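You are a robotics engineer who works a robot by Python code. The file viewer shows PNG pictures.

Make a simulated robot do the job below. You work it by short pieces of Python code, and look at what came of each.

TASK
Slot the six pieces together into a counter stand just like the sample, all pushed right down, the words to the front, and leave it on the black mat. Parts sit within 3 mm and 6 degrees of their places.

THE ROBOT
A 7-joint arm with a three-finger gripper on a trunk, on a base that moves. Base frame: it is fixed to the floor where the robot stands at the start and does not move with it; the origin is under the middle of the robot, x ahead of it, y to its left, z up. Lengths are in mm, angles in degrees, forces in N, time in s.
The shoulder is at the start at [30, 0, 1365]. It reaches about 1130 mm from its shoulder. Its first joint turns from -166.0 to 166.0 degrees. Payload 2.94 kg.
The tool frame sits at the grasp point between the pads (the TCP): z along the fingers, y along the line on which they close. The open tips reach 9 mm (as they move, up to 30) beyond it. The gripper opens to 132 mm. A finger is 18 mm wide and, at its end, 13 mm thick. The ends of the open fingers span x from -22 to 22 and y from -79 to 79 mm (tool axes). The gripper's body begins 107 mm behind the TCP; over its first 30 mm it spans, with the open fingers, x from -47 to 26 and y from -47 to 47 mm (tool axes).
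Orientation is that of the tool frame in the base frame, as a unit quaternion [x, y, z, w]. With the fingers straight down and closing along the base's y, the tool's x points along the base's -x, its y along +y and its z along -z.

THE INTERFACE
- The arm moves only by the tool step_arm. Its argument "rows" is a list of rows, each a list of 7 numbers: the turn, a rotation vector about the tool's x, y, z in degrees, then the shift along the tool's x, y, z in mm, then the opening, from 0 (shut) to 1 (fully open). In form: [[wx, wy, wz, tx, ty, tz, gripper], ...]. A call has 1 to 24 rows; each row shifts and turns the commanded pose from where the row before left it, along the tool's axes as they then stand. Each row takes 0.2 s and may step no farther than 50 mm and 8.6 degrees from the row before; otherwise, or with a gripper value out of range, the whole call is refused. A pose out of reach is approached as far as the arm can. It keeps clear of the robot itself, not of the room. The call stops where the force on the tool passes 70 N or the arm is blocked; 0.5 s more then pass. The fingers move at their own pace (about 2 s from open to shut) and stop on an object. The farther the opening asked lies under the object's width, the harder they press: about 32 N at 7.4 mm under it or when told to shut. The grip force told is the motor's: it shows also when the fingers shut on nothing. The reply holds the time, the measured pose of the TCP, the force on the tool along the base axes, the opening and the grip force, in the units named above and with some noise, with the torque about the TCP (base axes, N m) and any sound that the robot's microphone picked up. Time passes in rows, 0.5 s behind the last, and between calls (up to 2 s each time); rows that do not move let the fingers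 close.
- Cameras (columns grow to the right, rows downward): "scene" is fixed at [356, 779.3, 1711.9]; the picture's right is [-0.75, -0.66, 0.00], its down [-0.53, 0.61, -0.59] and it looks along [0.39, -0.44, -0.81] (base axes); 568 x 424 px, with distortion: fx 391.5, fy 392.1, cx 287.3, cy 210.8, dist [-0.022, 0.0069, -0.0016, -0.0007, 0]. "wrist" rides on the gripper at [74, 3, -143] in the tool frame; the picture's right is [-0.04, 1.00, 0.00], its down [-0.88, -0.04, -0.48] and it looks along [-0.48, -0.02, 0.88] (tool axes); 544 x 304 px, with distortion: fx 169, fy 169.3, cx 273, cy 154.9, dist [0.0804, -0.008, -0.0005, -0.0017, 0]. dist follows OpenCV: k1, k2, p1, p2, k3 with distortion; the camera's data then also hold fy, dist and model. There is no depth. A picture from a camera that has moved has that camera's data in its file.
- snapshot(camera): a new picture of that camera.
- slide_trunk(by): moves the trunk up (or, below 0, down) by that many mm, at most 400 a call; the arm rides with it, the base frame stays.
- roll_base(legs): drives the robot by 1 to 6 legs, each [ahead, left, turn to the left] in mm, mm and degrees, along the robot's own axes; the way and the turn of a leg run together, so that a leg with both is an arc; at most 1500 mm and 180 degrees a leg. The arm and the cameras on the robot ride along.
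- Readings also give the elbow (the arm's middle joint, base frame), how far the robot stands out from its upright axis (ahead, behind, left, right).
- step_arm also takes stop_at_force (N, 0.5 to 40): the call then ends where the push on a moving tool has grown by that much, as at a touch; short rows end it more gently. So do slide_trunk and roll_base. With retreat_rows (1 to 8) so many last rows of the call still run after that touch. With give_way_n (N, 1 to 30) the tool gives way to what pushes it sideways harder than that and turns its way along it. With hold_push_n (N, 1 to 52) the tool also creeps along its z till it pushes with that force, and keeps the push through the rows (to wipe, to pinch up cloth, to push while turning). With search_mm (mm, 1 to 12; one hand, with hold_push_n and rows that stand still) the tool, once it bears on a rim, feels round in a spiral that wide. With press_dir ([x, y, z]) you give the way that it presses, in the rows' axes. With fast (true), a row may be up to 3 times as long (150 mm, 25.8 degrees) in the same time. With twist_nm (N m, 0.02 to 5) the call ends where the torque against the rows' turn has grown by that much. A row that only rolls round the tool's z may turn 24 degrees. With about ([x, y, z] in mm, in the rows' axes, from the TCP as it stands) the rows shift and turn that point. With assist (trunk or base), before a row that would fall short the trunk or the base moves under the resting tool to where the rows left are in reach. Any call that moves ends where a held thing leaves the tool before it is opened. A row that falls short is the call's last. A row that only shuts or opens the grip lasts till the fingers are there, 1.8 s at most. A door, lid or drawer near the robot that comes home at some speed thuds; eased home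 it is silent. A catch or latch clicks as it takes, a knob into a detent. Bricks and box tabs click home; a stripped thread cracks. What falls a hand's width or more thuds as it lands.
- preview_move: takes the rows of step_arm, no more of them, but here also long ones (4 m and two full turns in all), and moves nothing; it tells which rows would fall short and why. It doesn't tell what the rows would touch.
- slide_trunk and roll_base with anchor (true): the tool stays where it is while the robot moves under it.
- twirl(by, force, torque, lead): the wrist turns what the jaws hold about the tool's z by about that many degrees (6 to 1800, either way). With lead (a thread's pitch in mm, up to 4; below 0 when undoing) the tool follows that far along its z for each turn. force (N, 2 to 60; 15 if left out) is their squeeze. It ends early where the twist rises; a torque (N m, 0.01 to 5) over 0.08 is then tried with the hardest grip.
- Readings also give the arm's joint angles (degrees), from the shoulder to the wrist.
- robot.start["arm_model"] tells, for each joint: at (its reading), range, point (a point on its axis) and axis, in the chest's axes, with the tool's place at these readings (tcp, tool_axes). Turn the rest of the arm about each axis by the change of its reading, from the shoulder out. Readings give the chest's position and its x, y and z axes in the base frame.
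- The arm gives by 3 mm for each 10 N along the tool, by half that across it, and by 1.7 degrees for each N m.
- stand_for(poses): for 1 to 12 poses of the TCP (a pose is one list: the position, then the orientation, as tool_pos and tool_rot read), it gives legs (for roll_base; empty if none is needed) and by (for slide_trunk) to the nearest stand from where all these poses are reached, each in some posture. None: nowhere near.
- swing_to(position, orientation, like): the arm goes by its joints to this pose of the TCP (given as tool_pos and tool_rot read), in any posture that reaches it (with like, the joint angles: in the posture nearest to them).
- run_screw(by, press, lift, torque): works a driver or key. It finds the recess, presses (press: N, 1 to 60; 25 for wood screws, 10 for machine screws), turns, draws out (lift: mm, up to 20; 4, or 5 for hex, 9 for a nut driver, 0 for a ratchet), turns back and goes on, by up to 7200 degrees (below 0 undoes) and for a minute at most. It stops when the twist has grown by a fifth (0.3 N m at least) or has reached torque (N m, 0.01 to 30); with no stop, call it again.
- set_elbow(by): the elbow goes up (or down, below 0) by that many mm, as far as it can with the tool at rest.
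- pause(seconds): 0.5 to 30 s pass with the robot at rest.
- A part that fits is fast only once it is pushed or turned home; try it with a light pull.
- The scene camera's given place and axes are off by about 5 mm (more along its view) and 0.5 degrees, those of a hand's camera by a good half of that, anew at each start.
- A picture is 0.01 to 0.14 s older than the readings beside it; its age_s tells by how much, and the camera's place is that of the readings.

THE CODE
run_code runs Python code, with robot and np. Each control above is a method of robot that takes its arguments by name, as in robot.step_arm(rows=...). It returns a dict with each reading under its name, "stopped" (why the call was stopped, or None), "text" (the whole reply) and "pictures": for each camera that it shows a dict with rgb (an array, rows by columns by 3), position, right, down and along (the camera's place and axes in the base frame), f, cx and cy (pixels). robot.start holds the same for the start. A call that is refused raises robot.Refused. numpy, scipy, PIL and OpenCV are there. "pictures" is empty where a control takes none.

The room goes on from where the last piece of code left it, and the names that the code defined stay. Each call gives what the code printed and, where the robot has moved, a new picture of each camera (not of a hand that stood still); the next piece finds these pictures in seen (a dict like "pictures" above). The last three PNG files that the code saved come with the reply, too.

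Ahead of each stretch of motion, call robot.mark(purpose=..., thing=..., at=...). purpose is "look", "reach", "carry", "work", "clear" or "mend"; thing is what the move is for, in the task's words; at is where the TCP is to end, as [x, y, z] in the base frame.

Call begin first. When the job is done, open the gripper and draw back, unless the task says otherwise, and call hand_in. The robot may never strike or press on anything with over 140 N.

Request:
begin()

```text
The code runs in /workdir/runs/start0.
clock: 0.0
tool_pos: [675.5, -119.9, 1173.3]
tool_rot: [-0.001, 1.0, 0.0, -0.001]
ft_force: [-0.3, -0.4, 0.2]
ft_torque: [-0.02, 0.0, -0.02]
grip_width: 132.0
finger_force: 0.1
joint angles: [10.7, 29.7, 18.3, 81.7, 0.1, 50.0, -10.7]
elbow: [330.0, -55.5, 1679.0]
trunk travel left (down, up): [-429.0, 111.0]
robot x, y, heading: [0.7, 2.3, 0.0]
stands out: [734.0, 270.0, 285.0, 270.0]
chest position: [8.1, -1.5, 1364.6]
chest axes: [[1.0, 0.0, -0.0056], [0.0, 1.0, 0.0], [0.0056, 0.0, 1.0]]
at 0 s; pictures: scene, wrist
```

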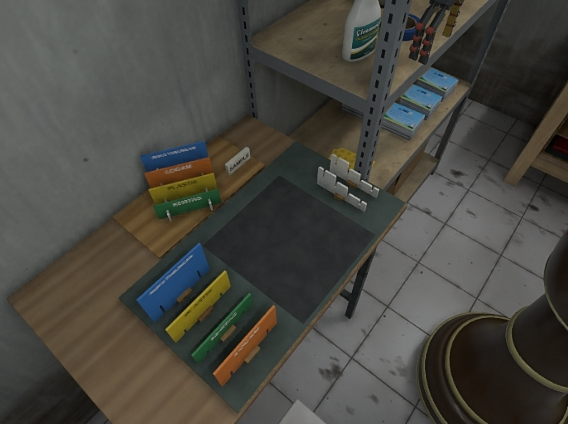

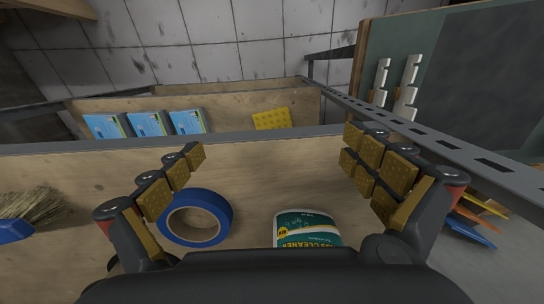

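```python
from PIL import Image
import cv2
print(robot.start.keys())
print(robot.start['text'])
for k,v in robot.start['pictures'].items():
    print(k,{a:b for a,b in v.items() if a!='rgb'})
print(robot.start['arm_model'])
def crop(p,box,s,name):
    im=Image.fromarray(p['rgb'] if isinstance(p,dict) else p).crop(box)
    im=im.resize((im.width*s,im.height*s),Image.BICUBIC); im.save(name)
P=robot.start['pictures']['scene']
crop(P,(120,125,270,245),7,'a.png')
crop(P,(120,230,300,400),6,'b.png')
crop(P,(295,135,405,225),9,'c.png')
```

```text
dict_keys(['stopped', 'text', 'clock', 'tool_pos', 'tool_rot', 'ft_force', 'ft_torque', 'grip_width', 'finger_force', 'joint angles', 'elbow', 'trunk travel left (down, up)', 'robot x, y, heading', 'stands out', 'chest position', 'chest axes', 'pictures', 'arm_model'])
clock: 0.0
tool_pos: [675.5, -119.9, 1173.3]
tool_rot: [-0.001, 1.0, 0.0, -0.001]
ft_force: [-0.3, -0.4, 0.2]
ft_torque: [-0.02, 0.0, -0.02]
grip_width: 132.0
finger_force: 0.1
joint angles: [10.7, 29.7, 18.3, 81.7, 0.1, 50.0, -10.7]
elbow: [330.0, -55.5, 1679.0]
trunk travel left (down, up): [-429.0, 111.0]
robot x, y, heading: [0.7, 2.3, 0.0]
stands out: [734.0, 270.0, 285.0, 270.0]
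chest position: [8.1, -1.5, 1364.6]
chest axes: [[1.0, 0.0, -0.0056], [0.0, 1.0, 0.0], [0.0056, 0.0, 1.0]]
scene {'position': array([ 356. ,  779.3, 1711.9]), 'right': array([-0.7535, -0.6574,  0.    ]), 'down': array([-0.5311,  0.6087, -0.5895]), 'along': array([ 0.3875, -0.4442, -0.8078]), 'f': 391.5, 'cx': 287.3, 'cy': 210.8, 'fy': 392.1, 'dist': array([-0.022 ,  0.0069, -0.0016, -0.0007,  0.    ]), 'model': 'radial', 'age_s': 0.024}
wrist {'position': array([ 603.2, -118.2, 1315.1]), 'right': array([0.0416, 0.9992, 0.    ]), 'down': array([ 0.8796, -0.0367,  0.4742]), 'along': array([ 0.4738, -0.0197, -0.8805]), 'f': 169.0, 'cx': 273.0, 'cy': 154.9, 'fy': 169.3, 'dist': array([ 0.0804, -0.008 , -0.0005, -0.0017,  0.    ]), 'model': 'radial', 'age_s': 0.04}
{'at': [10.67, 29.73, 18.35, 81.68, 0.06, 49.97, -10.71], 'range': [[-164.0, 164.0], [-84.0, 118.0], [-26.0, 95.0], [2.0, 147.0], [-164.0, 164.0], [-115.0, 115.0], [-172.0, 172.0]], 'point': [[23.3, 0.0, -176.8], [22.3, 0.0, 1.2], [130.2, -20.6, 196.0], [320.3, -56.5, 315.5], [446.5, -80.2, 263.7], [659.6, -120.2, 85.4], [660.3, -120.2, 15.4]], 'axis': [[0.0056, 0.0, -1.0], [0.1852, 0.9827, 0.0011], [0.1852, 0.9827, 0.0011], [0.1852, 0.9827, 0.0011], [0.759, -0.1423, -0.6353], [0.1858, 0.9826, 0.0018], [0.0103, -0.0001, -0.9999]], 'slides': [False, False, False, False, False, False, False], 'tcp': [662.3, -120.2, -182.6], 'tool_axes': [[-0.9999, 0.0, -0.0103], [0.0, 1.0, -0.0001], [0.0103, -0.0001, -0.9999]]}
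at 0 s; pictures: a.png, b.png, c.png
```

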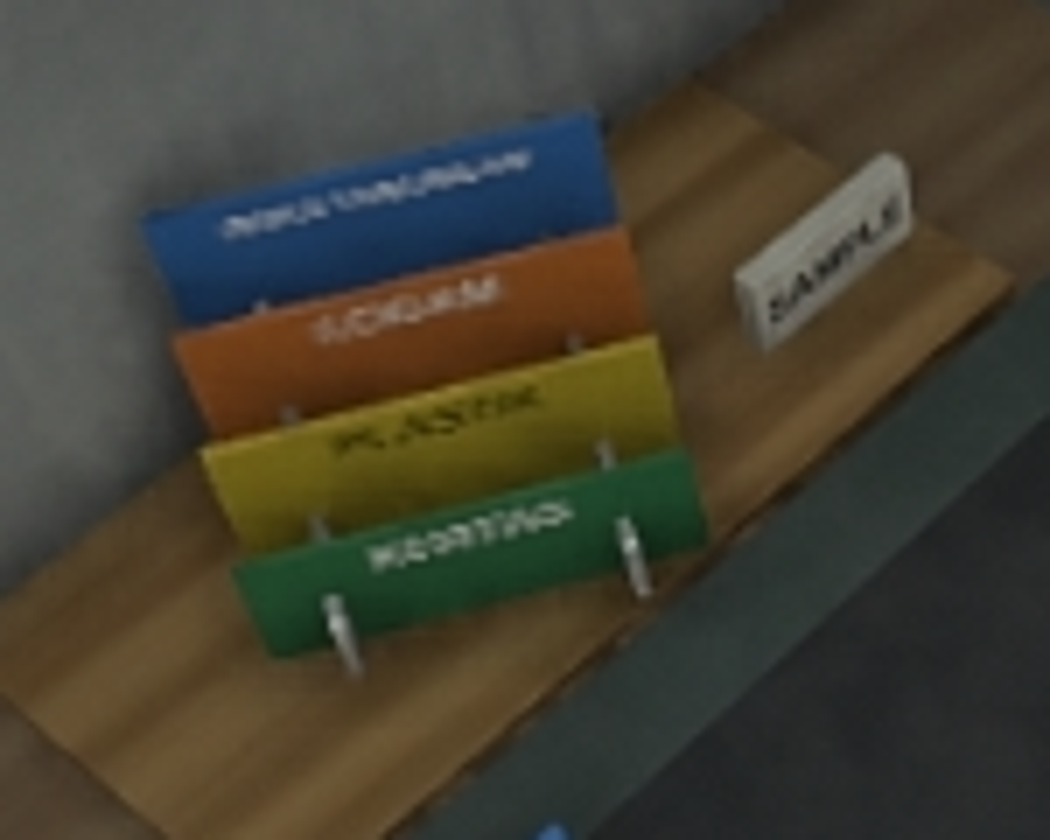

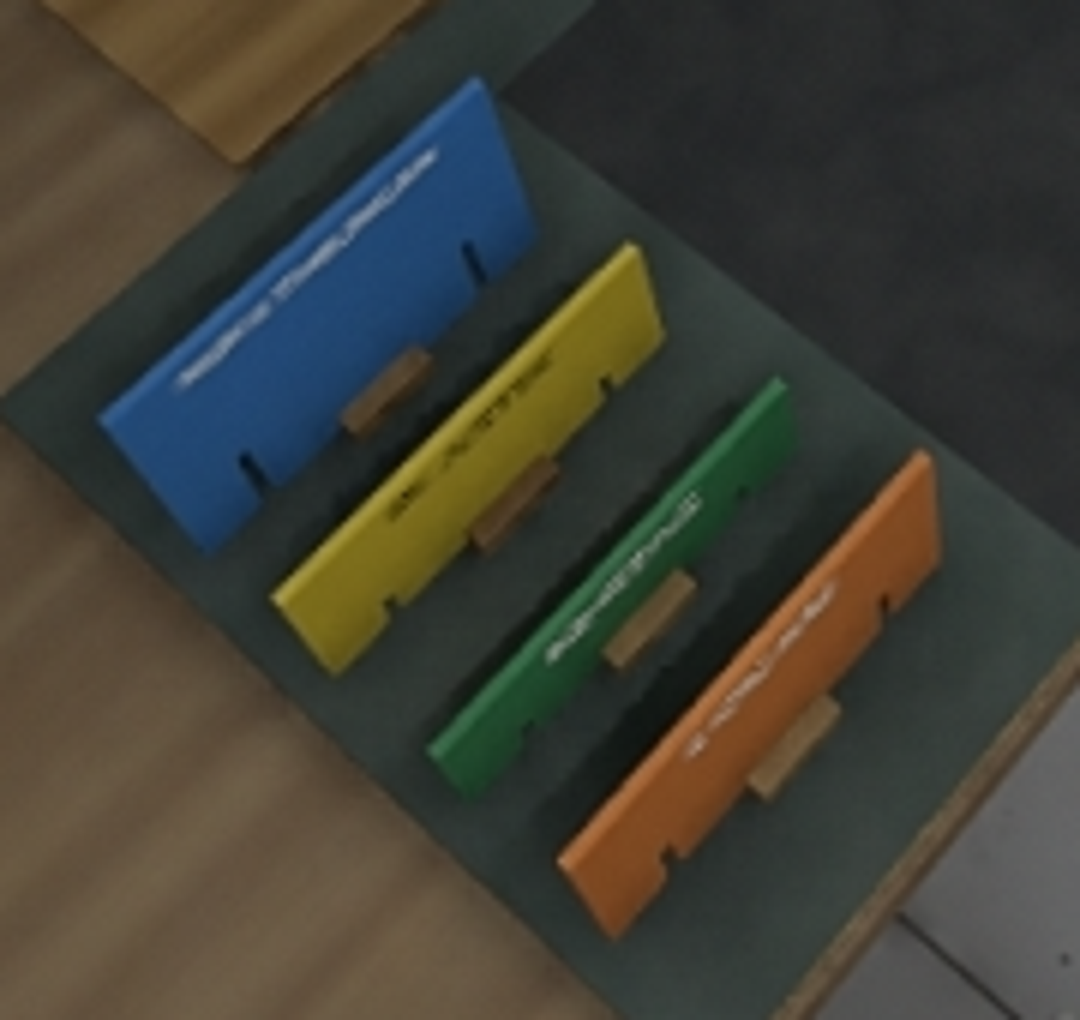

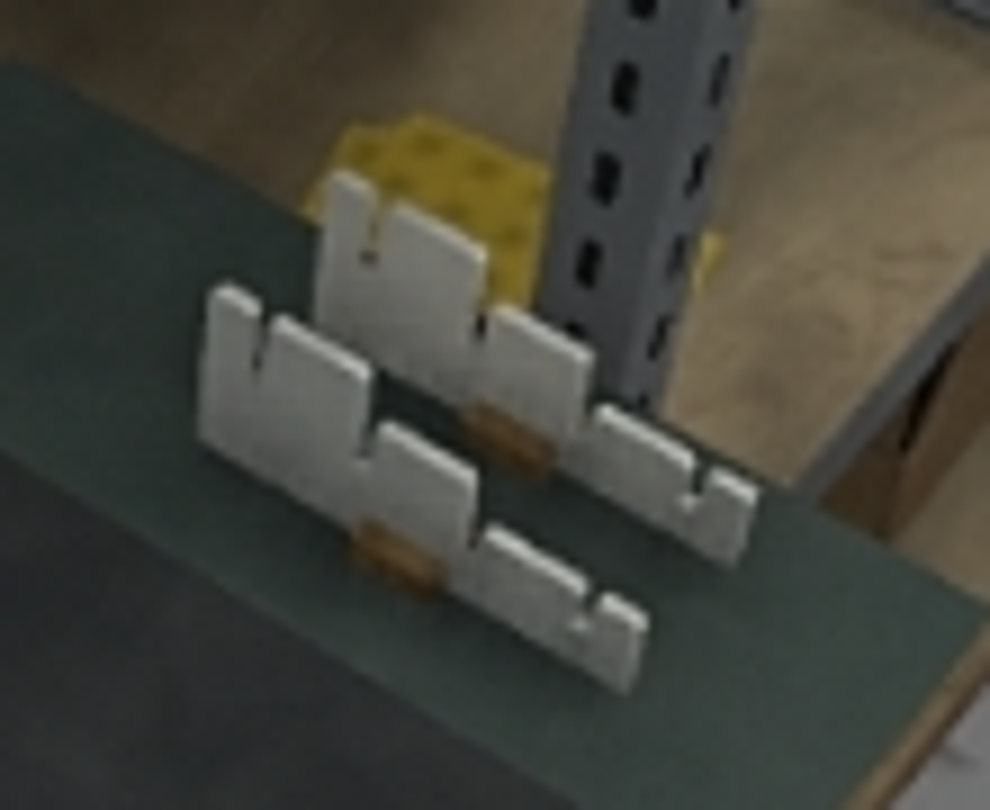

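```python
import time
def avg(cam,n=10):
    ims=[]
    for i in range(n):
        r=robot.snapshot(camera=cam); p=r['pictures'][cam]; ims.append(p['rgb'].astype(np.float32))
    q=dict(p); q['f32']=np.mean(ims,0); q['rgb']=np.clip(q['f32']+.5,0,255).astype(np.uint8); q['std']=np.std(ims,0).mean()
    return q,r
t=time.time()
S0,r=avg('scene',16); W0,r=avg('wrist',8)
print(time.time()-t,S0['std'],W0['std'],r['text'])
def gam(a,g=0.7):
    return (255*(np.clip(a,0,255)/255.)**g).astype(np.uint8)
crop(gam(S0['f32']),(0,0,568,424),3,'a.png')
crop(gam(W0['f32']),(0,0,544,304),3,'b.png')
```

```text
13.96941065788269 0.72876537 4.1698422 taken
at 0 s; pictures: a.png, b.png
```

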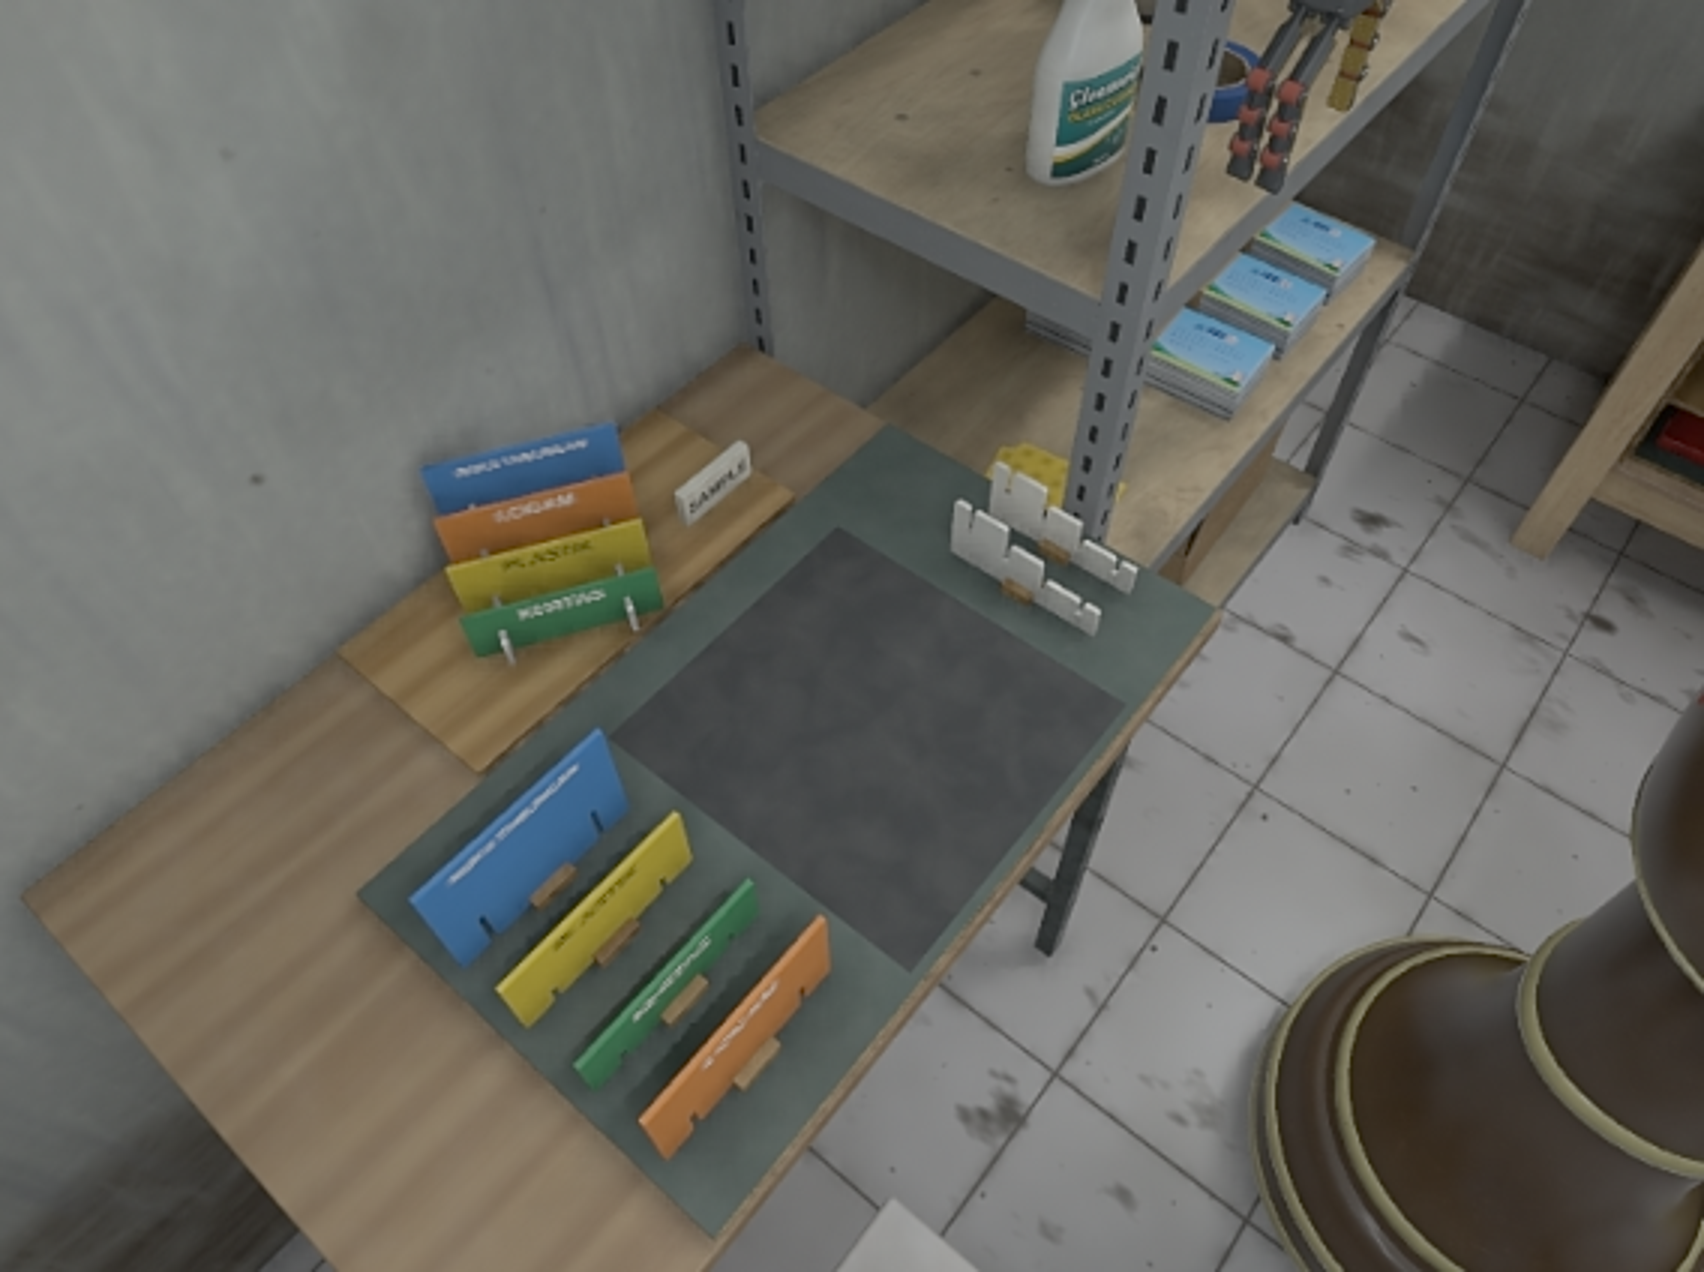

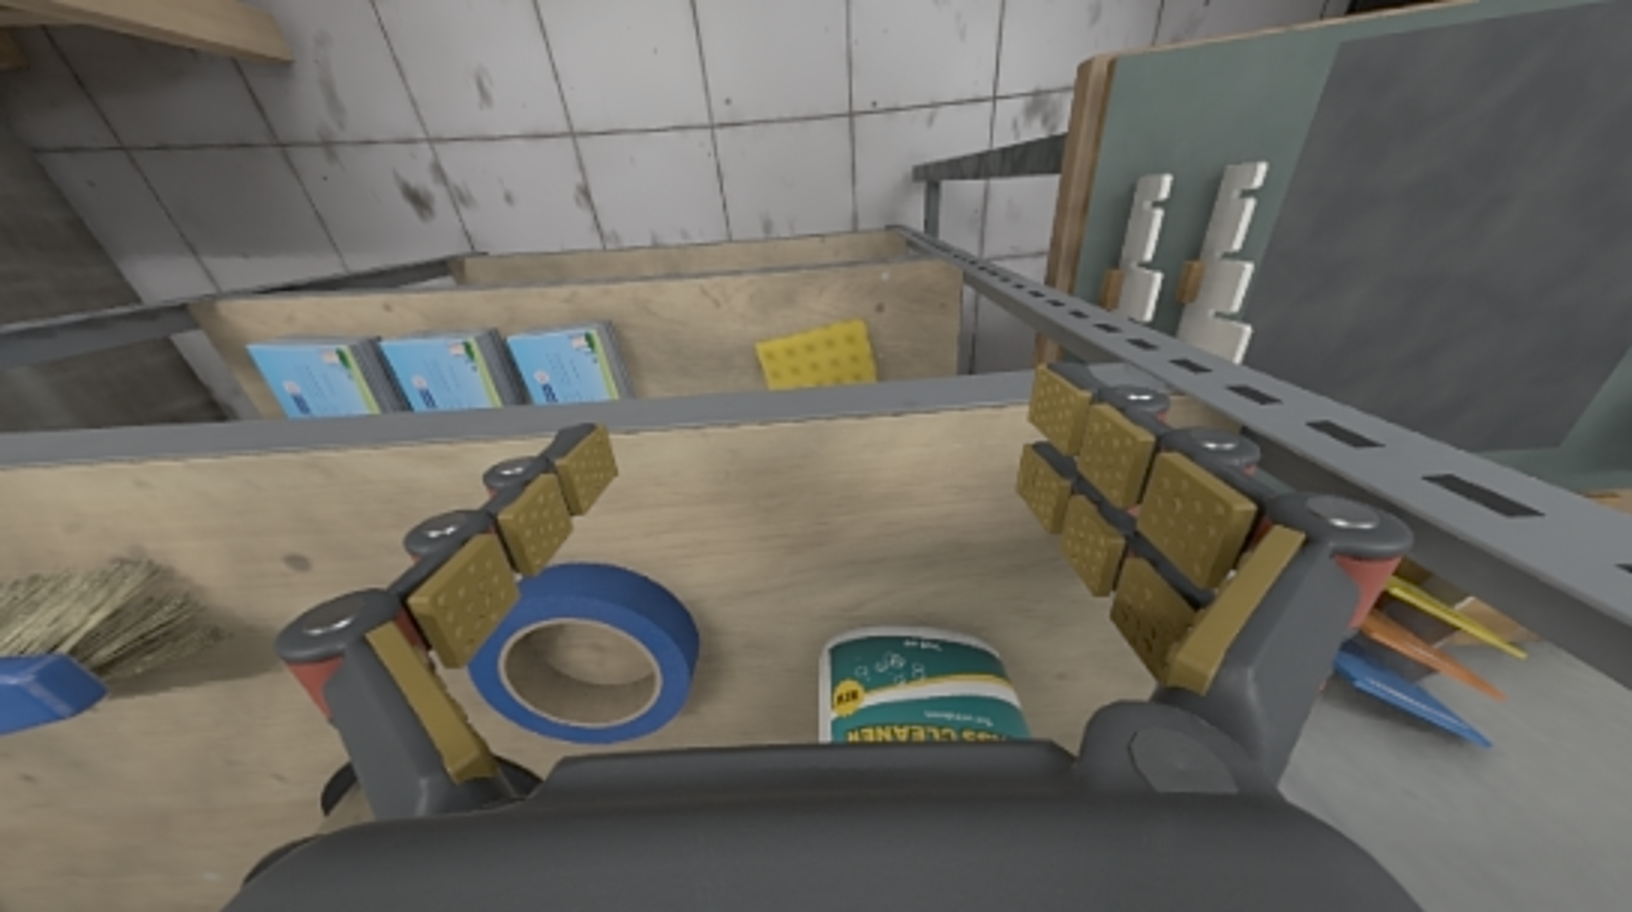

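```python
from scipy.spatial.transform import Rotation as Rot
np.set_printoptions(precision=2,suppress=True,linewidth=150)
def K(p): return np.array([[p['f'],0,p['cx']],[0,p['fy'],p['cy']],[0,0,1.]])
def Rc(p):
    M=np.array([p['right'],p['down'],p['along']]); U,_,V=np.linalg.svd(M); return U@V
def ray(p,uv):
    x=cv2.undistortPointsIter(np.array(uv,float).reshape(-1,1,2),K(p),np.array(p['dist']),None,None,(3,100,1e-9)).reshape(2)
    d=Rc(p).T@np.array([x[0],x[1],1]); return d/np.linalg.norm(d)
def proj(p,X):
    X=np.array(X,float).reshape(-1,3); c=(X-p['position'])@Rc(p).T
    x=c[:,0]/c[:,2]; y=c[:,1]/c[:,2]; k1,k2,p1,p2,k3=p['dist']; r2=x*x+y*y
    f=1+k1*r2+k2*r2*r2+k3*r2**3
    xd=x*f+2*p1*x*y+p2*(r2+2*x*x); yd=y*f+p1*(r2+2*y*y)+2*p2*x*y
    return np.c_[p['f']*xd+p['cx'],p['fy']*yd+p['cy']]
def onz(p,uv,z):
    d=ray(p,uv); return p['position']+d*(z-p['position'][2])/d[2]
def tri(obs):
    A=np.zeros((3,3)); b=np.zeros(3)
    for p,uv in obs:
        d=ray(p,uv); M=np.eye(3)-np.outer(d,d); A+=M; b+=M@p['position']
    X=np.linalg.solve(A,b); return X,[ (proj(p,X)[0]-uv).round(1) for p,uv in obs]
def u3(x,y,s=3,o=(0,0)): return np.array([(x+.5)/s-.5+o[0],(y+.5)/s-.5+o[1]])
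try: ray(S0,(1,1))
except Exception as e:
    print(e)
    def ray(p,uv):
        xd=(uv[0]-p['cx'])/p['f']; yd=(uv[1]-p['cy'])/p['fy']; x,y=xd,yd; k1,k2,p1,p2,k3=p['dist']
        for i in range(60):
            r2=x*x+y*y; f=1+k1*r2+k2*r2*r2+k3*r2**3
            x,y=(xd-(2*p1*x*y+p2*(r2+2*x*x)))/f,(yd-(p1*(r2+2*y*y)+2*p2*x*y))/f
        d=Rc(p).T@np.array([x,y,1]); return d/np.linalg.norm(d)
for n,a,b in [('mat corner',(1126,707),(1340,43)),('green corner',(1217,607),(1115,58)),('white near front top',(1099,612),(1262,162)),('white far front top',(1136,567),(1166,174)),('near front bottom',(1095,634),(1228,165))]:
    print(n,tri([(S0,u3(*a)),(W0,u3(*b))]))
print('blue sample top left',tri([(S0,u3(422,467)),(W0,u3(1492,744))]))
print('orange sample top left',tri([(S0,u3(435,518)),(W0,u3(1506,698))]))
print('yellow sample top left',tri([(S0,u3(446,568)),(W0,u3(1528,656))]))
```

```text
mat corner (array([544.53, 224.4 , 864.17]), [array([-1. , -0.5]), array([ 0.3, -1.8])])
green corner (array([540.54,  82.29, 867.51]), [array([-0.8, -0.3]), array([ 0. , -1.4])])
white near front top (array([607.94, 179.23, 897.71]), [array([-0.4, -0.2]), array([ 0.1, -0.7])])
white far front top (array([610.14, 117.87, 900.77]), [array([-0.2, -0.1]), array([ 0. , -0.4])])
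near front bottom (array([607.34, 178.82, 866.1 ]), [array([-0.7, -0.4]), array([ 0.1, -1.1])])
blue sample top left (array([1110.38,  492.89,  976.47]), [array([0.4, 0.8]), array([0.3, 0.9])])
orange sample top left (array([1076.61,  512.91,  952.98]), [array([0.4, 0.6]), array([0.2, 0.7])])
yellow sample top left (array([1042.15,  534.45,  933.45]), [array([0.3, 0.4]), array([0.2, 0.5])])
at 0 s; pictures: none, as the robot has not moved
```

```python
Z=865
for n,a in [('mat1',(1126,707)),('mat2',(838,528)),('mat3',(613,741)),('mat4',(910,970)),('green1',(1217,607)),('green2',(888,424)),('green3',(358,892)),('green4',(710,1236)),('tab',(22,896)),('tab2',(745,345)),
 ('blueBL',(464,966)),('blueBR',(630,810)),('yelBL',(528,1028)),('yelBR',(693,858)),('grBL',(597,1090)),('grBR',(760,908)),('orBL',(668,1160)),('orBR',(831,972)),('w1f',(1094,635)),('w1b',(951,551)),('w2f',(1130,594)),('w2b',(990,513))]:
    print(n,onz(S0,u3(*a),Z))
def height(p,uv,xy):
    d=ray(p,uv); t=((np.array(xy)-p['position'][:2])@d[:2])/(d[:2]@d[:2]); return p['position']+t*d
for n,b,t in [('blue',(464,966),(412,902)),('blue',(630,810),(602,733)),('yel',(528,1028),(498,993)),('yel',(693,858),(679,815)),('gr',(597,1090),(577,1068)),('gr',(760,908),(753,882)),('or',(668,1160),(643,1124)),('or',(831,972),(826,920)),('w1b',(951,551),(955,504)),('w1f',(1094,635),(1098,613))]:
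    print(n,height(S0,u3(*t),onz(S0,u3(*b),Z)[:2]))
print('post foot',onz(W0,u3(893,229),0))
print('table leg',onz(W0,u3(915,172),0),onz(S0,u3(1045,953),0))
# post azimuths
for p,uvs in [(S0,[(1063,510),(1108,530),(1160,5),(1235,5)]),(W0,[(1630,520),(1630,690),(1630,620),(1100,310)])]:
    for uv in uvs:
        d=ray(p,u3(*uv)); print(p['position'][:2], d[:2]/np.linalg.norm(d[:2]), d[2]/np.linalg.norm(d[:2]))
crop(gam(S0['f32']),(305,145,390,220),12,'a.png')
crop(gam(W0['f32']),(350,40,440,130),10,'b.png')
crop(gam(S0['f32']),(130,130,235,230),10,'c.png')
```

```text
mat1 [541.54 224.38 865.  ]
mat2 [861.97 235.5  865.  ]
mat3 [846.67 535.23 865.  ]
mat4 [533.45 522.79 865.  ]
green1 [538.92  79.6  865.  ]
green2 [917.39  96.6  865.  ]
green3 [893.42 756.2  865.  ]
green4 [517.36 745.97 865.  ]
tab [1086.52  931.22  865.  ]
tab2 [1113.69  105.81  865.  ]
blueBL [784.47 738.57 865.  ]
blueBR [787.94 569.52 865.  ]
yelBL [712.82 736.74 865.  ]
yelBR [719.43 565.42 865.  ]
grBL [642.79 732.8  865.  ]
grBR [650.94 560.73 865.  ]
orBL [572.02 731.8  865.  ]
orBR [576.5  562.33 865.  ]
w1f [605.58 179.34 865.  ]
w1b [762.79 186.92 865.  ]
w2f [607.1  119.15 865.  ]
w2b [764.22 124.78 865.  ]
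blue [784.6  739.99 984.83]
blue [788.38 570.44 984.63]
yel [713.06 738.88 943.11]
yel [720.26 566.85 938.67]
gr [643.18 735.37 924.23]
gr [651.94 562.1  913.38]
or [572.35 733.35 966.75]
or [577.34 563.18 963.54]
w1b [763.08 187.12 930.03]
w1f [607.07 179.96 896.82]
post foot [695.58  48.09   0.  ]
table leg [587.51  92.45   0.  ] [577.68 106.8    0.  ]
[356.  779.3] [ 0.45 -0.89] -1.0725872542027706
[356.  779.3] [ 0.4  -0.92] -1.091235175627239
[356.  779.3] [ 0.46 -0.89] -0.46621023261559436
[356.  779.3] [ 0.4  -0.92] -0.45834970309471823
[ 603.2 -118.2] [0.4  0.91] -0.5462639923256032
[ 603.2 -118.2] [0.54 0.84] -0.4247956704033313
[ 603.2 -118.2] [0.49 0.87] -0.4736173488714343
[ 603.2 -118.2] [0.4  0.91] -1.767177551249831
at 0 s; pictures: a.png, b.png, c.png
```

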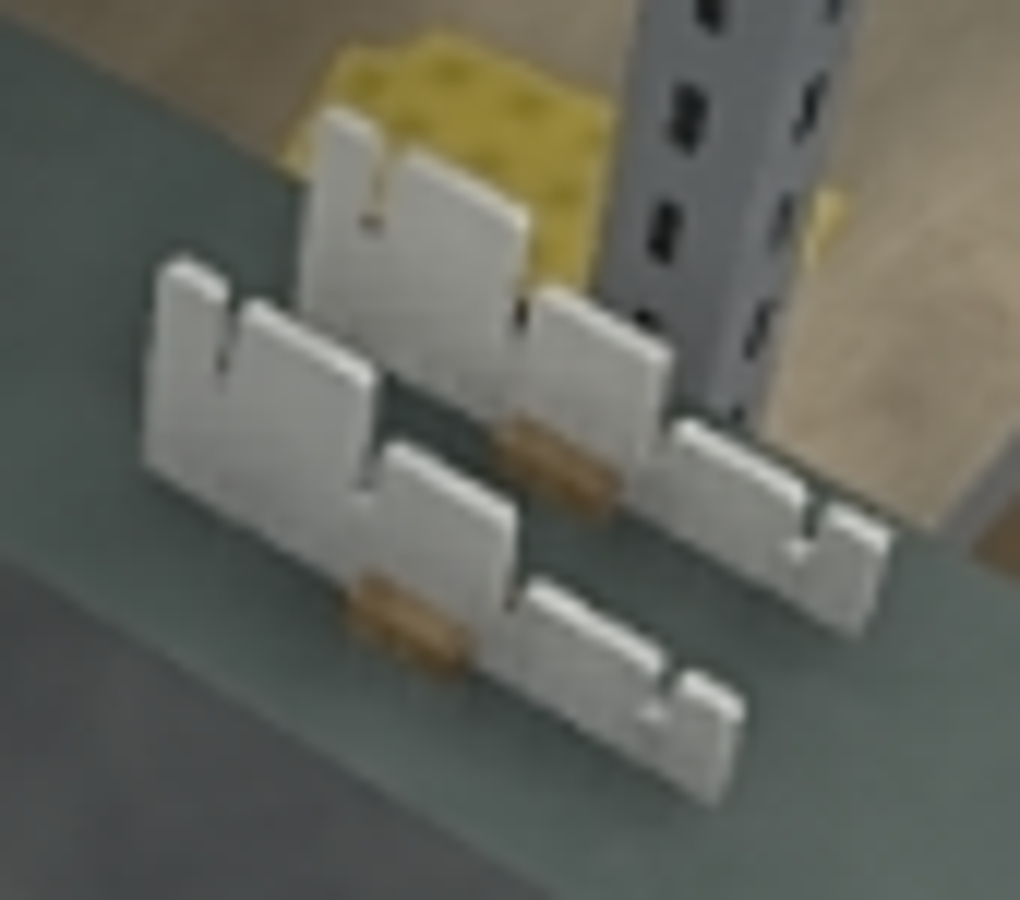

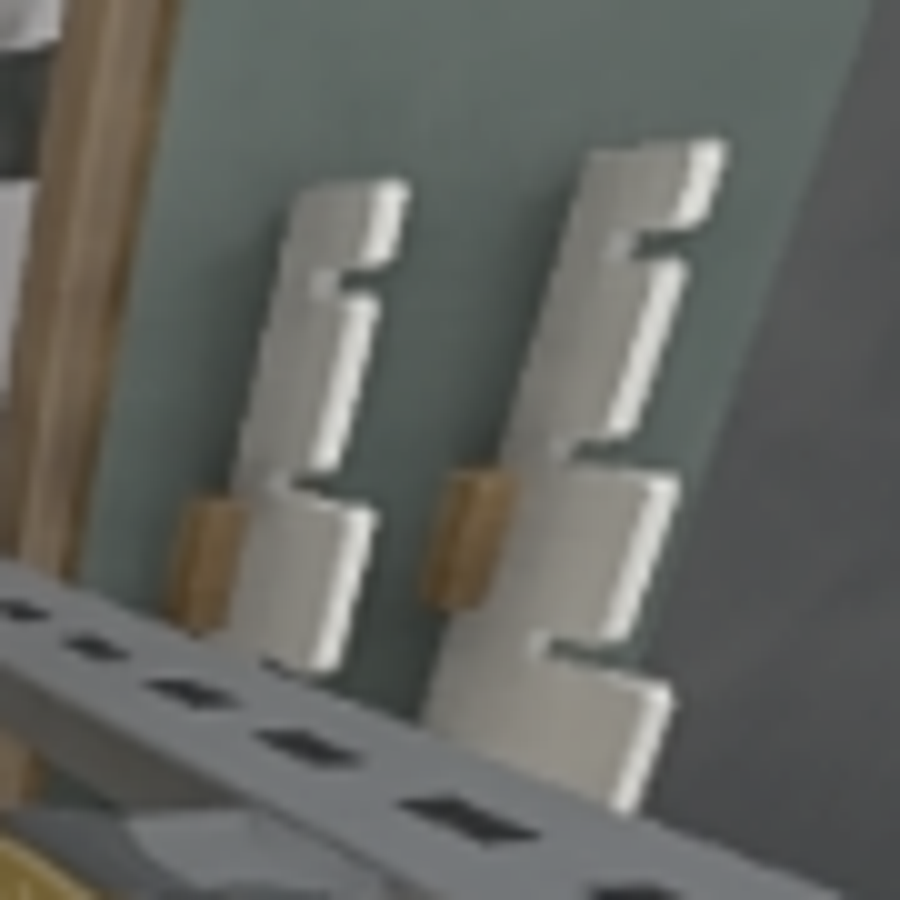

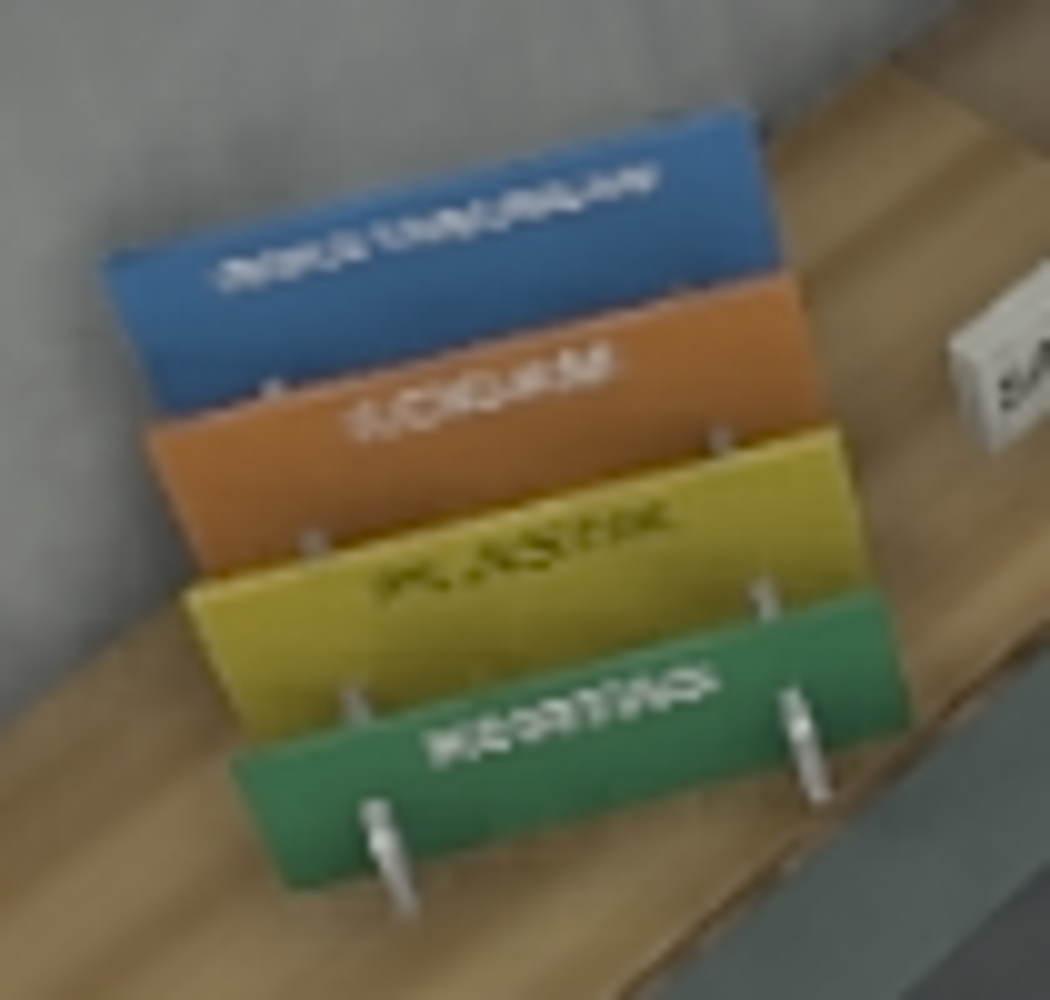

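```python
import os; print(os.cpu_count())
for z in (0,200,400,600,800,1000): print(z,onz(S0,u3(892,1200),z),onz(S0,u3(975,1270),z),onz(S0,u3(838,1270),z))
print('base rim',onz(S0,u3(1252,1130),40),onz(S0,u3(1420,938),60))
def toolR(yaw,pitch=0,roll=0):
    # yaw about base z; pitch>0: fingers point toward tool -x (ahead at yaw 0)
    R0=Rot.from_matrix(np.array([[-1,0,0],[0,1,0],[0,0,-1.]]).T)
    return Rot.from_euler('z',yaw,degrees=True)*R0*Rot.from_euler('y',-pitch,degrees=True)*Rot.from_euler('x',roll,degrees=True)
print(toolR(0,25).as_matrix())
poses=[[680,120,910]+list(toolR(2,25).as_quat()),[790,655,1060]+list(toolR(92).as_quat()),[790,655,985]+list(toolR(92).as_quat()),[575,647,965]+list(toolR(92).as_quat()),[630,380,915]+list(toolR(92).as_quat())]
print(robot.stand_for(poses=poses)['text'])
# shelf height
for z in (1050,1080,1110): print(z,onz(S0,u3(1103,300),z),onz(S0,u3(757,137),z),onz(S0,u3(1165,290),z),onz(W0,u3(800,418),z))
```

```text
2
0 [529.64 520.45   0.  ] [393.68 513.78   0.  ] [528.12 630.73   0.  ]
200 [509.36 550.69 200.  ] [389.28 544.8  200.  ] [508.01 648.08 200.  ]
400 [489.07 580.94 400.  ] [384.87 575.82 400.  ] [487.9  665.44 400.  ]
600 [468.78 611.18 600.  ] [380.47 606.84 600.  ] [467.8 682.8 600. ]
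800 [448.5  641.42 800.  ] [376.07 637.86 800.  ] [447.69 700.16 800.  ]
1000 [ 428.21  671.66 1000.  ] [ 371.67  668.88 1000.  ] [ 427.58  717.52 1000.  ]
base rim [213.26 140.5   40.  ] [ 164.44 -250.14   60.  ]
[[-0.91  0.    0.42]
 [ 0.    1.    0.  ]
 [-0.42  0.   -0.91]]
legs: [[225.0, 225.0, 0.0]]
by: 0.0
1050 [ 752.64    2.54 1050.  ] [1161.74   18.42 1050.  ] [ 718.95  -45.54 1050.  ] [ 714.88 -134.14 1050.  ]
1080 [ 734.67   37.75 1080.  ] [1125.22   52.91 1080.  ] [ 702.5    -8.16 1080.  ] [ 702.24 -132.34 1080.  ]
1110 [ 716.69   72.95 1110.  ] [1088.7    87.39 1110.  ] [ 686.05   29.23 1110.  ] [ 689.6  -130.54 1110.  ]
at 0 s; pictures: scene, wrist
```

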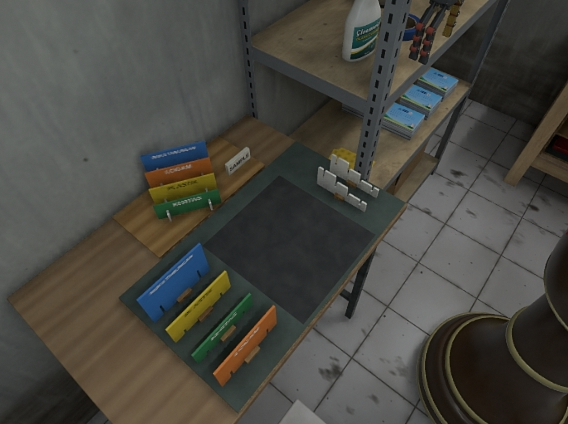

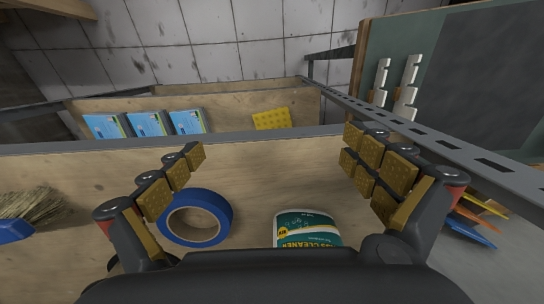

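```python
from scipy.optimize import least_squares
from scipy.spatial.transform import Slerp
AM=robot.start['arm_model']
def fk(q,chest):
    T=np.eye(4); pts=[]
    for i in range(7):
        p=np.array(AM['point'][i]); pts.append((T@np.r_[p,1])[:3]+chest)
        R=Rot.from_rotvec(np.radians(q[i]-AM['at'][i])*np.array(AM['axis'][i])).as_matrix()
        A=np.eye(4); A[:3,:3]=R; A[:3,3]=p-R@p; T=T@A
    return (T@np.r_[AM['tcp'],1])[:3]+chest, T[:3,:3]@np.array(AM['tool_axes']).T, pts
def ik(pos,R,chest,q0=None):
    q0=np.array(AM['at'] if q0 is None else q0); rg=np.array(AM['range'])
    def f(q):
        p,M,_=fk(q,chest); return np.r_[p-pos,300*(Rot.from_matrix(M)*R.inv()).as_rotvec(),0.01*(q[1:4]-rg[1:4].mean(1))]
    s=least_squares(f,q0,bounds=(rg[:,0],rg[:,1])); return s.x,np.linalg.norm(s.fun[:6])
for bx,by in [(120,220),(150,220)]:
    ch=np.array([8+bx,by,1365.])
    for pos,R in [([687,116,910],toolR(2,30)),([690,435,910],toolR(2,30)),([790,655,1060],toolR(92)),([790,655,985],toolR(92)),([575,647,965],toolR(92)),([630,380,915],toolR(92))]:
        print(bx,pos,*ik(np.array(pos),R,ch))
print(*ik(np.array([480,-30,1040]),toolR(2,30),np.array([8,0,1365.])))
STATE={'r':robot.start}
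def cur():
    r=STATE['r']; return np.array(r['tool_pos'],float),Rot.from_quat(r['tool_rot'])
def rows_from(poses,p0,R0):
    rows=[]
    for p,R,g in poses:
        w=np.degrees((R0.inv()*R).as_rotvec()); t=R0.inv().apply(np.array(p)-p0)
        rows.append([*map(float,w),*map(float,t),float(g)]); p0=np.array(p,float); R0=R
    return rows
def bez(P,t):
    P=[np.array(p,float) for p in P]
    while len(P)>1: P=[a*(1-t)+b*t for a,b in zip(P[:-1],P[1:])]
    return P[0]
def ease(t): return t*t*(3-2*t)*0.7+0.3*t
def curve(ctrl,R0,R1,g0,g1,n,rs=(0,1),gs=(0,1)):
    ts=np.linspace(0,1,400); pts=np.array([bez(ctrl,t) for t in ts]); s=np.r_[0,np.cumsum(np.linalg.norm(np.diff(pts,axis=0),axis=1))]; s/=s[-1]
    sl=Slerp([0,1],Rot.concatenate([R0,R1])); out=[]
    for i in range(1,n+1):
        e=ease(i/n); p=np.array([np.interp(e,s,pts[:,k]) for k in range(3)])
        a=np.clip((i/n-rs[0])/(rs[1]-rs[0]),0,1); b=np.clip((i/n-gs[0])/(gs[1]-gs[0]),0,1)
        out.append((p,sl(float(a)),g0+(g1-g0)*b))
    return out
p0,R0=cur()
path=curve([p0,[520,-120,1173],[485,-35,1040]],R0,toolR(2.4,30),1,0.3,9,rs=(0.1,1),gs=(0.1,0.8))
rows=rows_from(path,p0,R0); print(np.array(rows))
print(robot.preview_move(rows=rows)['text'])
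```

```text
120 [687, 116, 910] [ 15.15  29.24  53.84  91.59 -20.52 -24.63   3.79] 0.0003096472448320977
120 [690, 435, 910] [-27.47  31.91  51.69  86.65  35.96 -21.26 -11.57] 0.0002440571984302613
120 [790, 655, 1060] [-34.23  52.6   23.71  46.73   0.22  57.22 -57.89] 0.002049568312887119
120 [790, 655, 985] [-34.25  59.46  23.34  44.53   0.23  52.93 -57.9 ] 0.00238861324325805
120 [575, 647, 965] [-45.21  34.58  41.59  72.91   0.44  31.14 -47.17] 0.0003221703005972197
120 [630, 380, 915] [-18.49  30.45  48.4   83.62   0.33  17.83 -73.83] 0.00016613459220364698
150 [687, 116, 910] [ 16.31  27.57  55.27  95.08 -19.56 -27.71   1.42] 0.0003645474245610245
150 [690, 435, 910] [-29.32  30.07  53.13  89.94  34.29 -23.78  -7.79] 0.0002860952448022424
150 [790, 655, 1060] [-35.52  47.61  27.09  51.67   0.23  53.88 -56.62] 0.001531724494108664
150 [790, 655, 985] [-35.54  54.44  27.02  49.43   0.25  49.37 -56.63] 0.001806387809983952
150 [575, 647, 965] [-47.31  32.14  43.05  76.02   0.49  29.   -45.12] 0.00021096041152526918
150 [630, 380, 915] [-19.63  28.    49.98  87.46   0.41  14.86 -72.77] 0.00023223527230605253
[  6.28   5.53  51.3  117.   -10.28 -23.6    2.24] 0.0008782345288884273
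[[-0.01 -0.37 -0.03 15.58  0.24  0.41  0.99]
 [-0.07 -3.72 -0.28 26.4   1.56  2.3   0.88]
 [-0.07 -3.72 -0.28 33.69  4.7   4.75  0.77]
 [-0.07 -3.72 -0.28 36.59  9.51  9.55  0.66]
 [-0.07 -3.72 -0.28 34.45 14.56 15.64  0.54]
 [-0.07 -3.72 -0.28 28.6  17.46 19.96  0.43]
 [-0.07 -3.72 -0.28 21.79 17.08 20.33  0.32]
 [-0.07 -3.72 -0.28 15.31 13.81 16.72  0.3 ]
 [-0.07 -3.72 -0.28  8.72  8.27  9.93  0.3 ]]
every row is in reach
at 0 s; pictures: scene, wrist
```

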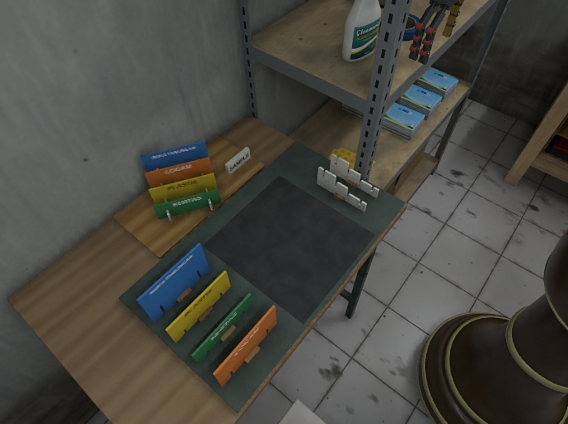

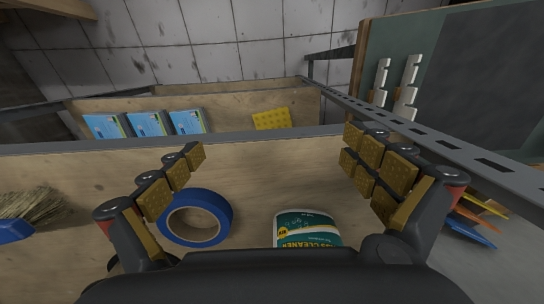

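```python
LOG=[]
def do(rows,**k):
    r=robot.step_arm(rows=rows,**k); STATE['r']=r
    print('stopped',r['stopped'],'| pos',r['tool_pos'],'| F',r['ft_force'],'T',r['ft_torque'],'| w',r['grip_width'],r['finger_force'],'| q',r['joint angles'])
    extra=[l for l in r['text'].split('\n') if l.split(':')[0] not in ('clock','tool_pos','tool_rot','ft_force','ft_torque','grip_width','finger_force','joint angles','elbow','trunk travel left (down, up)','robot x, y, heading','stands out','chest position','chest axes')]
    if extra: print(extra)
    return r
path2=[]
for i,(p,R,g) in enumerate(path):
    az=np.arctan2(p[1]-0,p[0]-31); a=np.clip(((i+1)/9-0.1)/0.9,0,1)*30
    Rt=Rot.from_rotvec(-np.radians(a)*np.array([-np.sin(az),np.cos(az),0]))*toolR(0)
    path2.append((p,Rt,g))
rows=rows_from(path2,p0,R0)
print(path2[-1][1].as_matrix(), robot.preview_move(rows=rows)['text'])
robot.mark(purpose='reach',thing='white side piece',at=[485,-35,1040])
r=do(rows); print(r['text'])
def shot(name,ns=4,nw=8):
    S,_=avg('scene',ns); ps=[];ims=[]
    for i in range(nw):
        p=robot.snapshot(camera='wrist')['pictures']['wrist']; ps.append(p); ims.append(p['rgb'].astype(np.float32))
    W=dict(p); W['f32']=np.mean(ims,0); W['rgb']=np.clip(W['f32']+.5,0,255).astype(np.uint8)
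    for k in ('position','right','down','along'): W[k]=np.mean([q[k] for q in ps],0)
    W['posstd']=np.std([q['position'] for q in ps],0)
    r=STATE['r']; SH[name]=dict(S=S,W=W,pos=np.array(r['tool_pos']),R=Rot.from_quat(r['tool_rot']),w=r['grip_width'])
    return S,W
SH={'0':dict(S=S0,W=W0,pos=p0,R=R0,w=132)}
S,W=shot('1'); print(W['posstd'],W['position'])
crop(gam(W['f32']),(0,0,544,304),3,'b.png')
```

```text
[[-0.87  0.01  0.5 ]
 [-0.01  1.   -0.04]
 [-0.5  -0.04 -0.87]] every row is in reach
stopped None | pos [485.1, -35.7, 1040.0] | F [0.7, 0.8, 0.5] T [-0.01, -0.03, -0.04] | w 39.2 0.1 | q [4.6, 6.8, 48.3, 118.9, 0.1, -24.2, -4.5]
["joints allow a turn about the tool's z of: [170.0, -160.0]"]
clock: 2.9
tool_pos: [485.1, -35.7, 1040.0]
tool_rot: [0.001, 0.966, -0.022, 0.258]
ft_force: [0.7, 0.8, 0.5]
ft_torque: [-0.01, -0.03, -0.04]
grip_width: 39.2
finger_force: 0.1
joint angles: [4.6, 6.8, 48.3, 118.9, 0.1, -24.2, -4.5]
elbow: [264.1, -20.9, 1678.1]
joints allow a turn about the tool's z of: [170.0, -160.0]
trunk travel left (down, up): [-429.0, 111.0]
robot x, y, heading: [0.7, 2.3, 0.0]
stands out: [520.0, 270.0, 286.0, 270.0]
chest position: [5.3, 1.4, 1364.0]
chest axes: [[1.0, 0.0, -0.0036], [0.0, 1.0, -0.0008], [0.0036, 0.0008, 1.0]]
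[0. 0. 0.] [ 351.2  -26.5 1126.9]
at 3 s; pictures: scene, wrist, b.png
```

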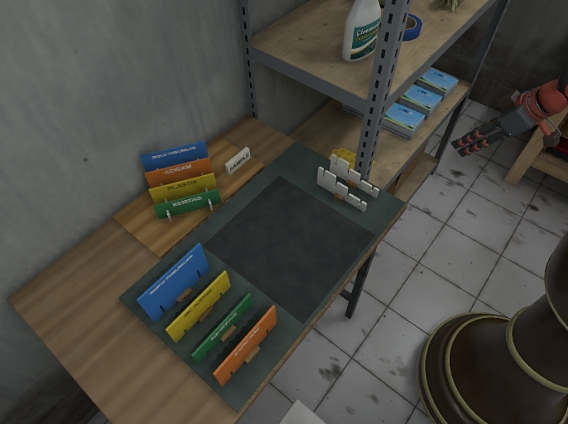

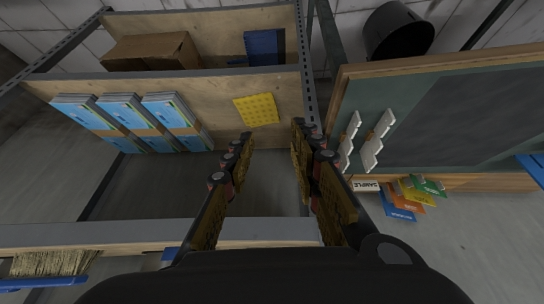

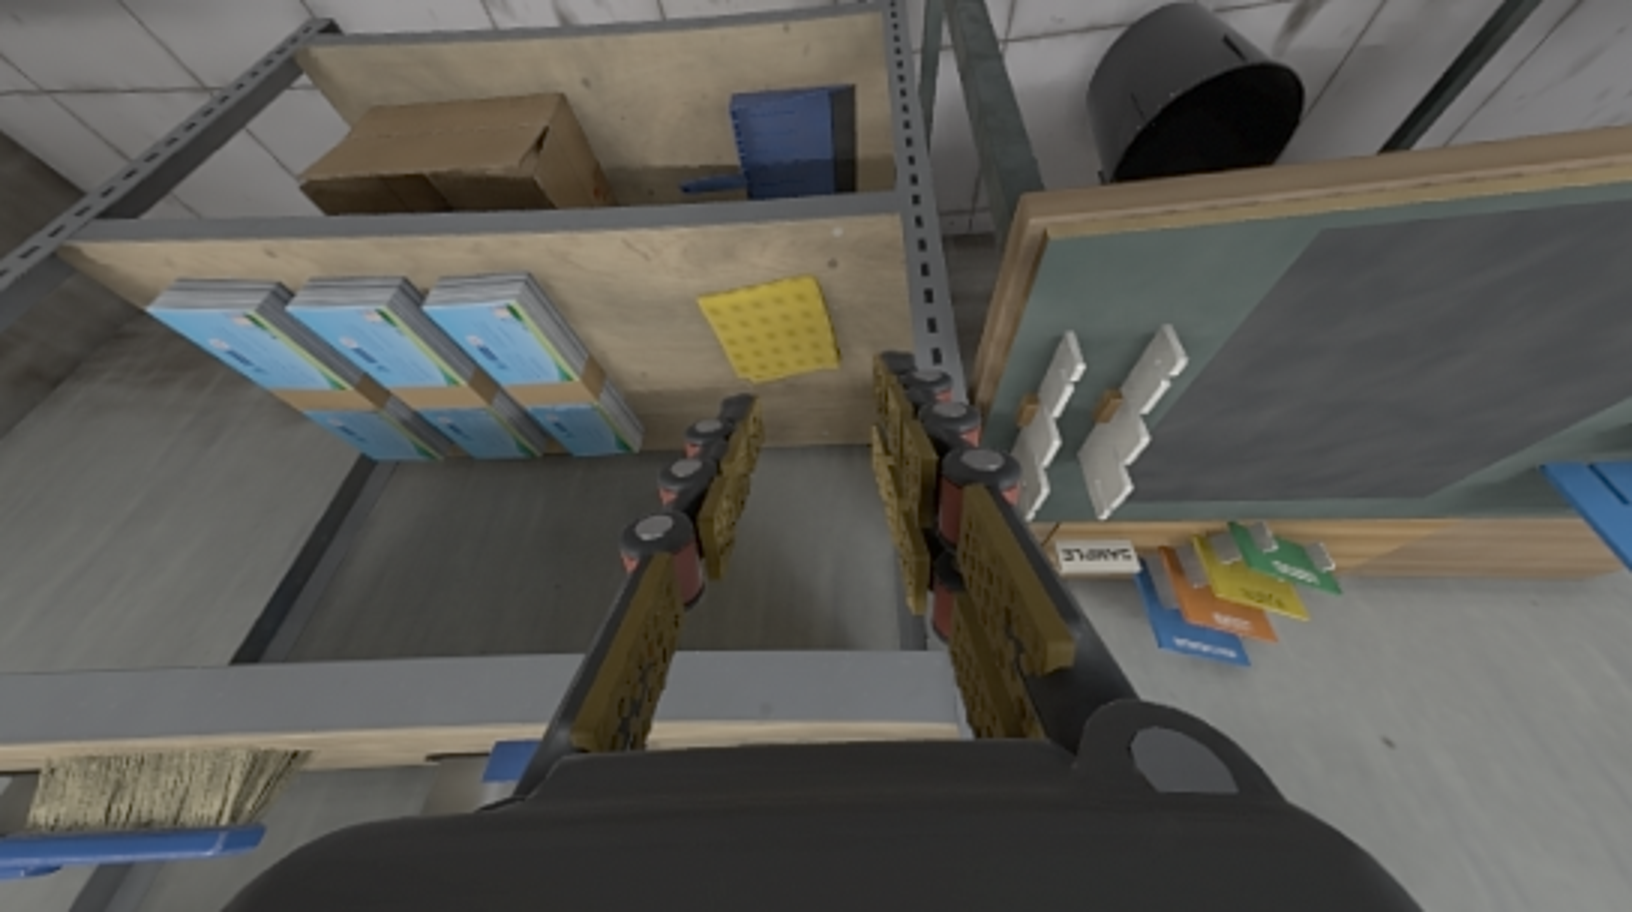

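```python
robot.mark(purpose='reach',thing='white side piece',at=[610,180,1040])
r=robot.roll_base(legs=[[125,215,0]]); STATE['r']=r; print(r['text'])
S,W=shot('2')
crop(gam(S['f32']),(0,0,568,424),3,'a.png')
crop(gam(W['f32']),(0,0,544,304),3,'b.png')
```

```text
clock: 5.2
tool_pos: [611.1, 185.1, 1040.9]
tool_rot: [0.0, 0.966, -0.021, 0.258]
ft_force: [0.5, -0.2, -0.4]
ft_torque: [-0.02, 0.03, -0.01]
grip_width: 39.2
finger_force: 0.1
joint angles: [4.5, 6.9, 48.2, 118.9, 0.3, -24.2, -4.5]
elbow: [389.1, 198.0, 1680.8]
trunk travel left (down, up): [-429.0, 111.0]
robot x, y, heading: [126.7, 219.2, 0.5]
stands out: [520.0, 296.0, 288.0, 270.0]
chest position: [132.7, 221.0, 1363.1]
chest axes: [[1.0, 0.0026, -0.0042], [-0.0026, 1.0, -0.0015], [0.0042, 0.0015, 1.0]]
at 5 s; pictures: scene, wrist, a.png, b.png
```

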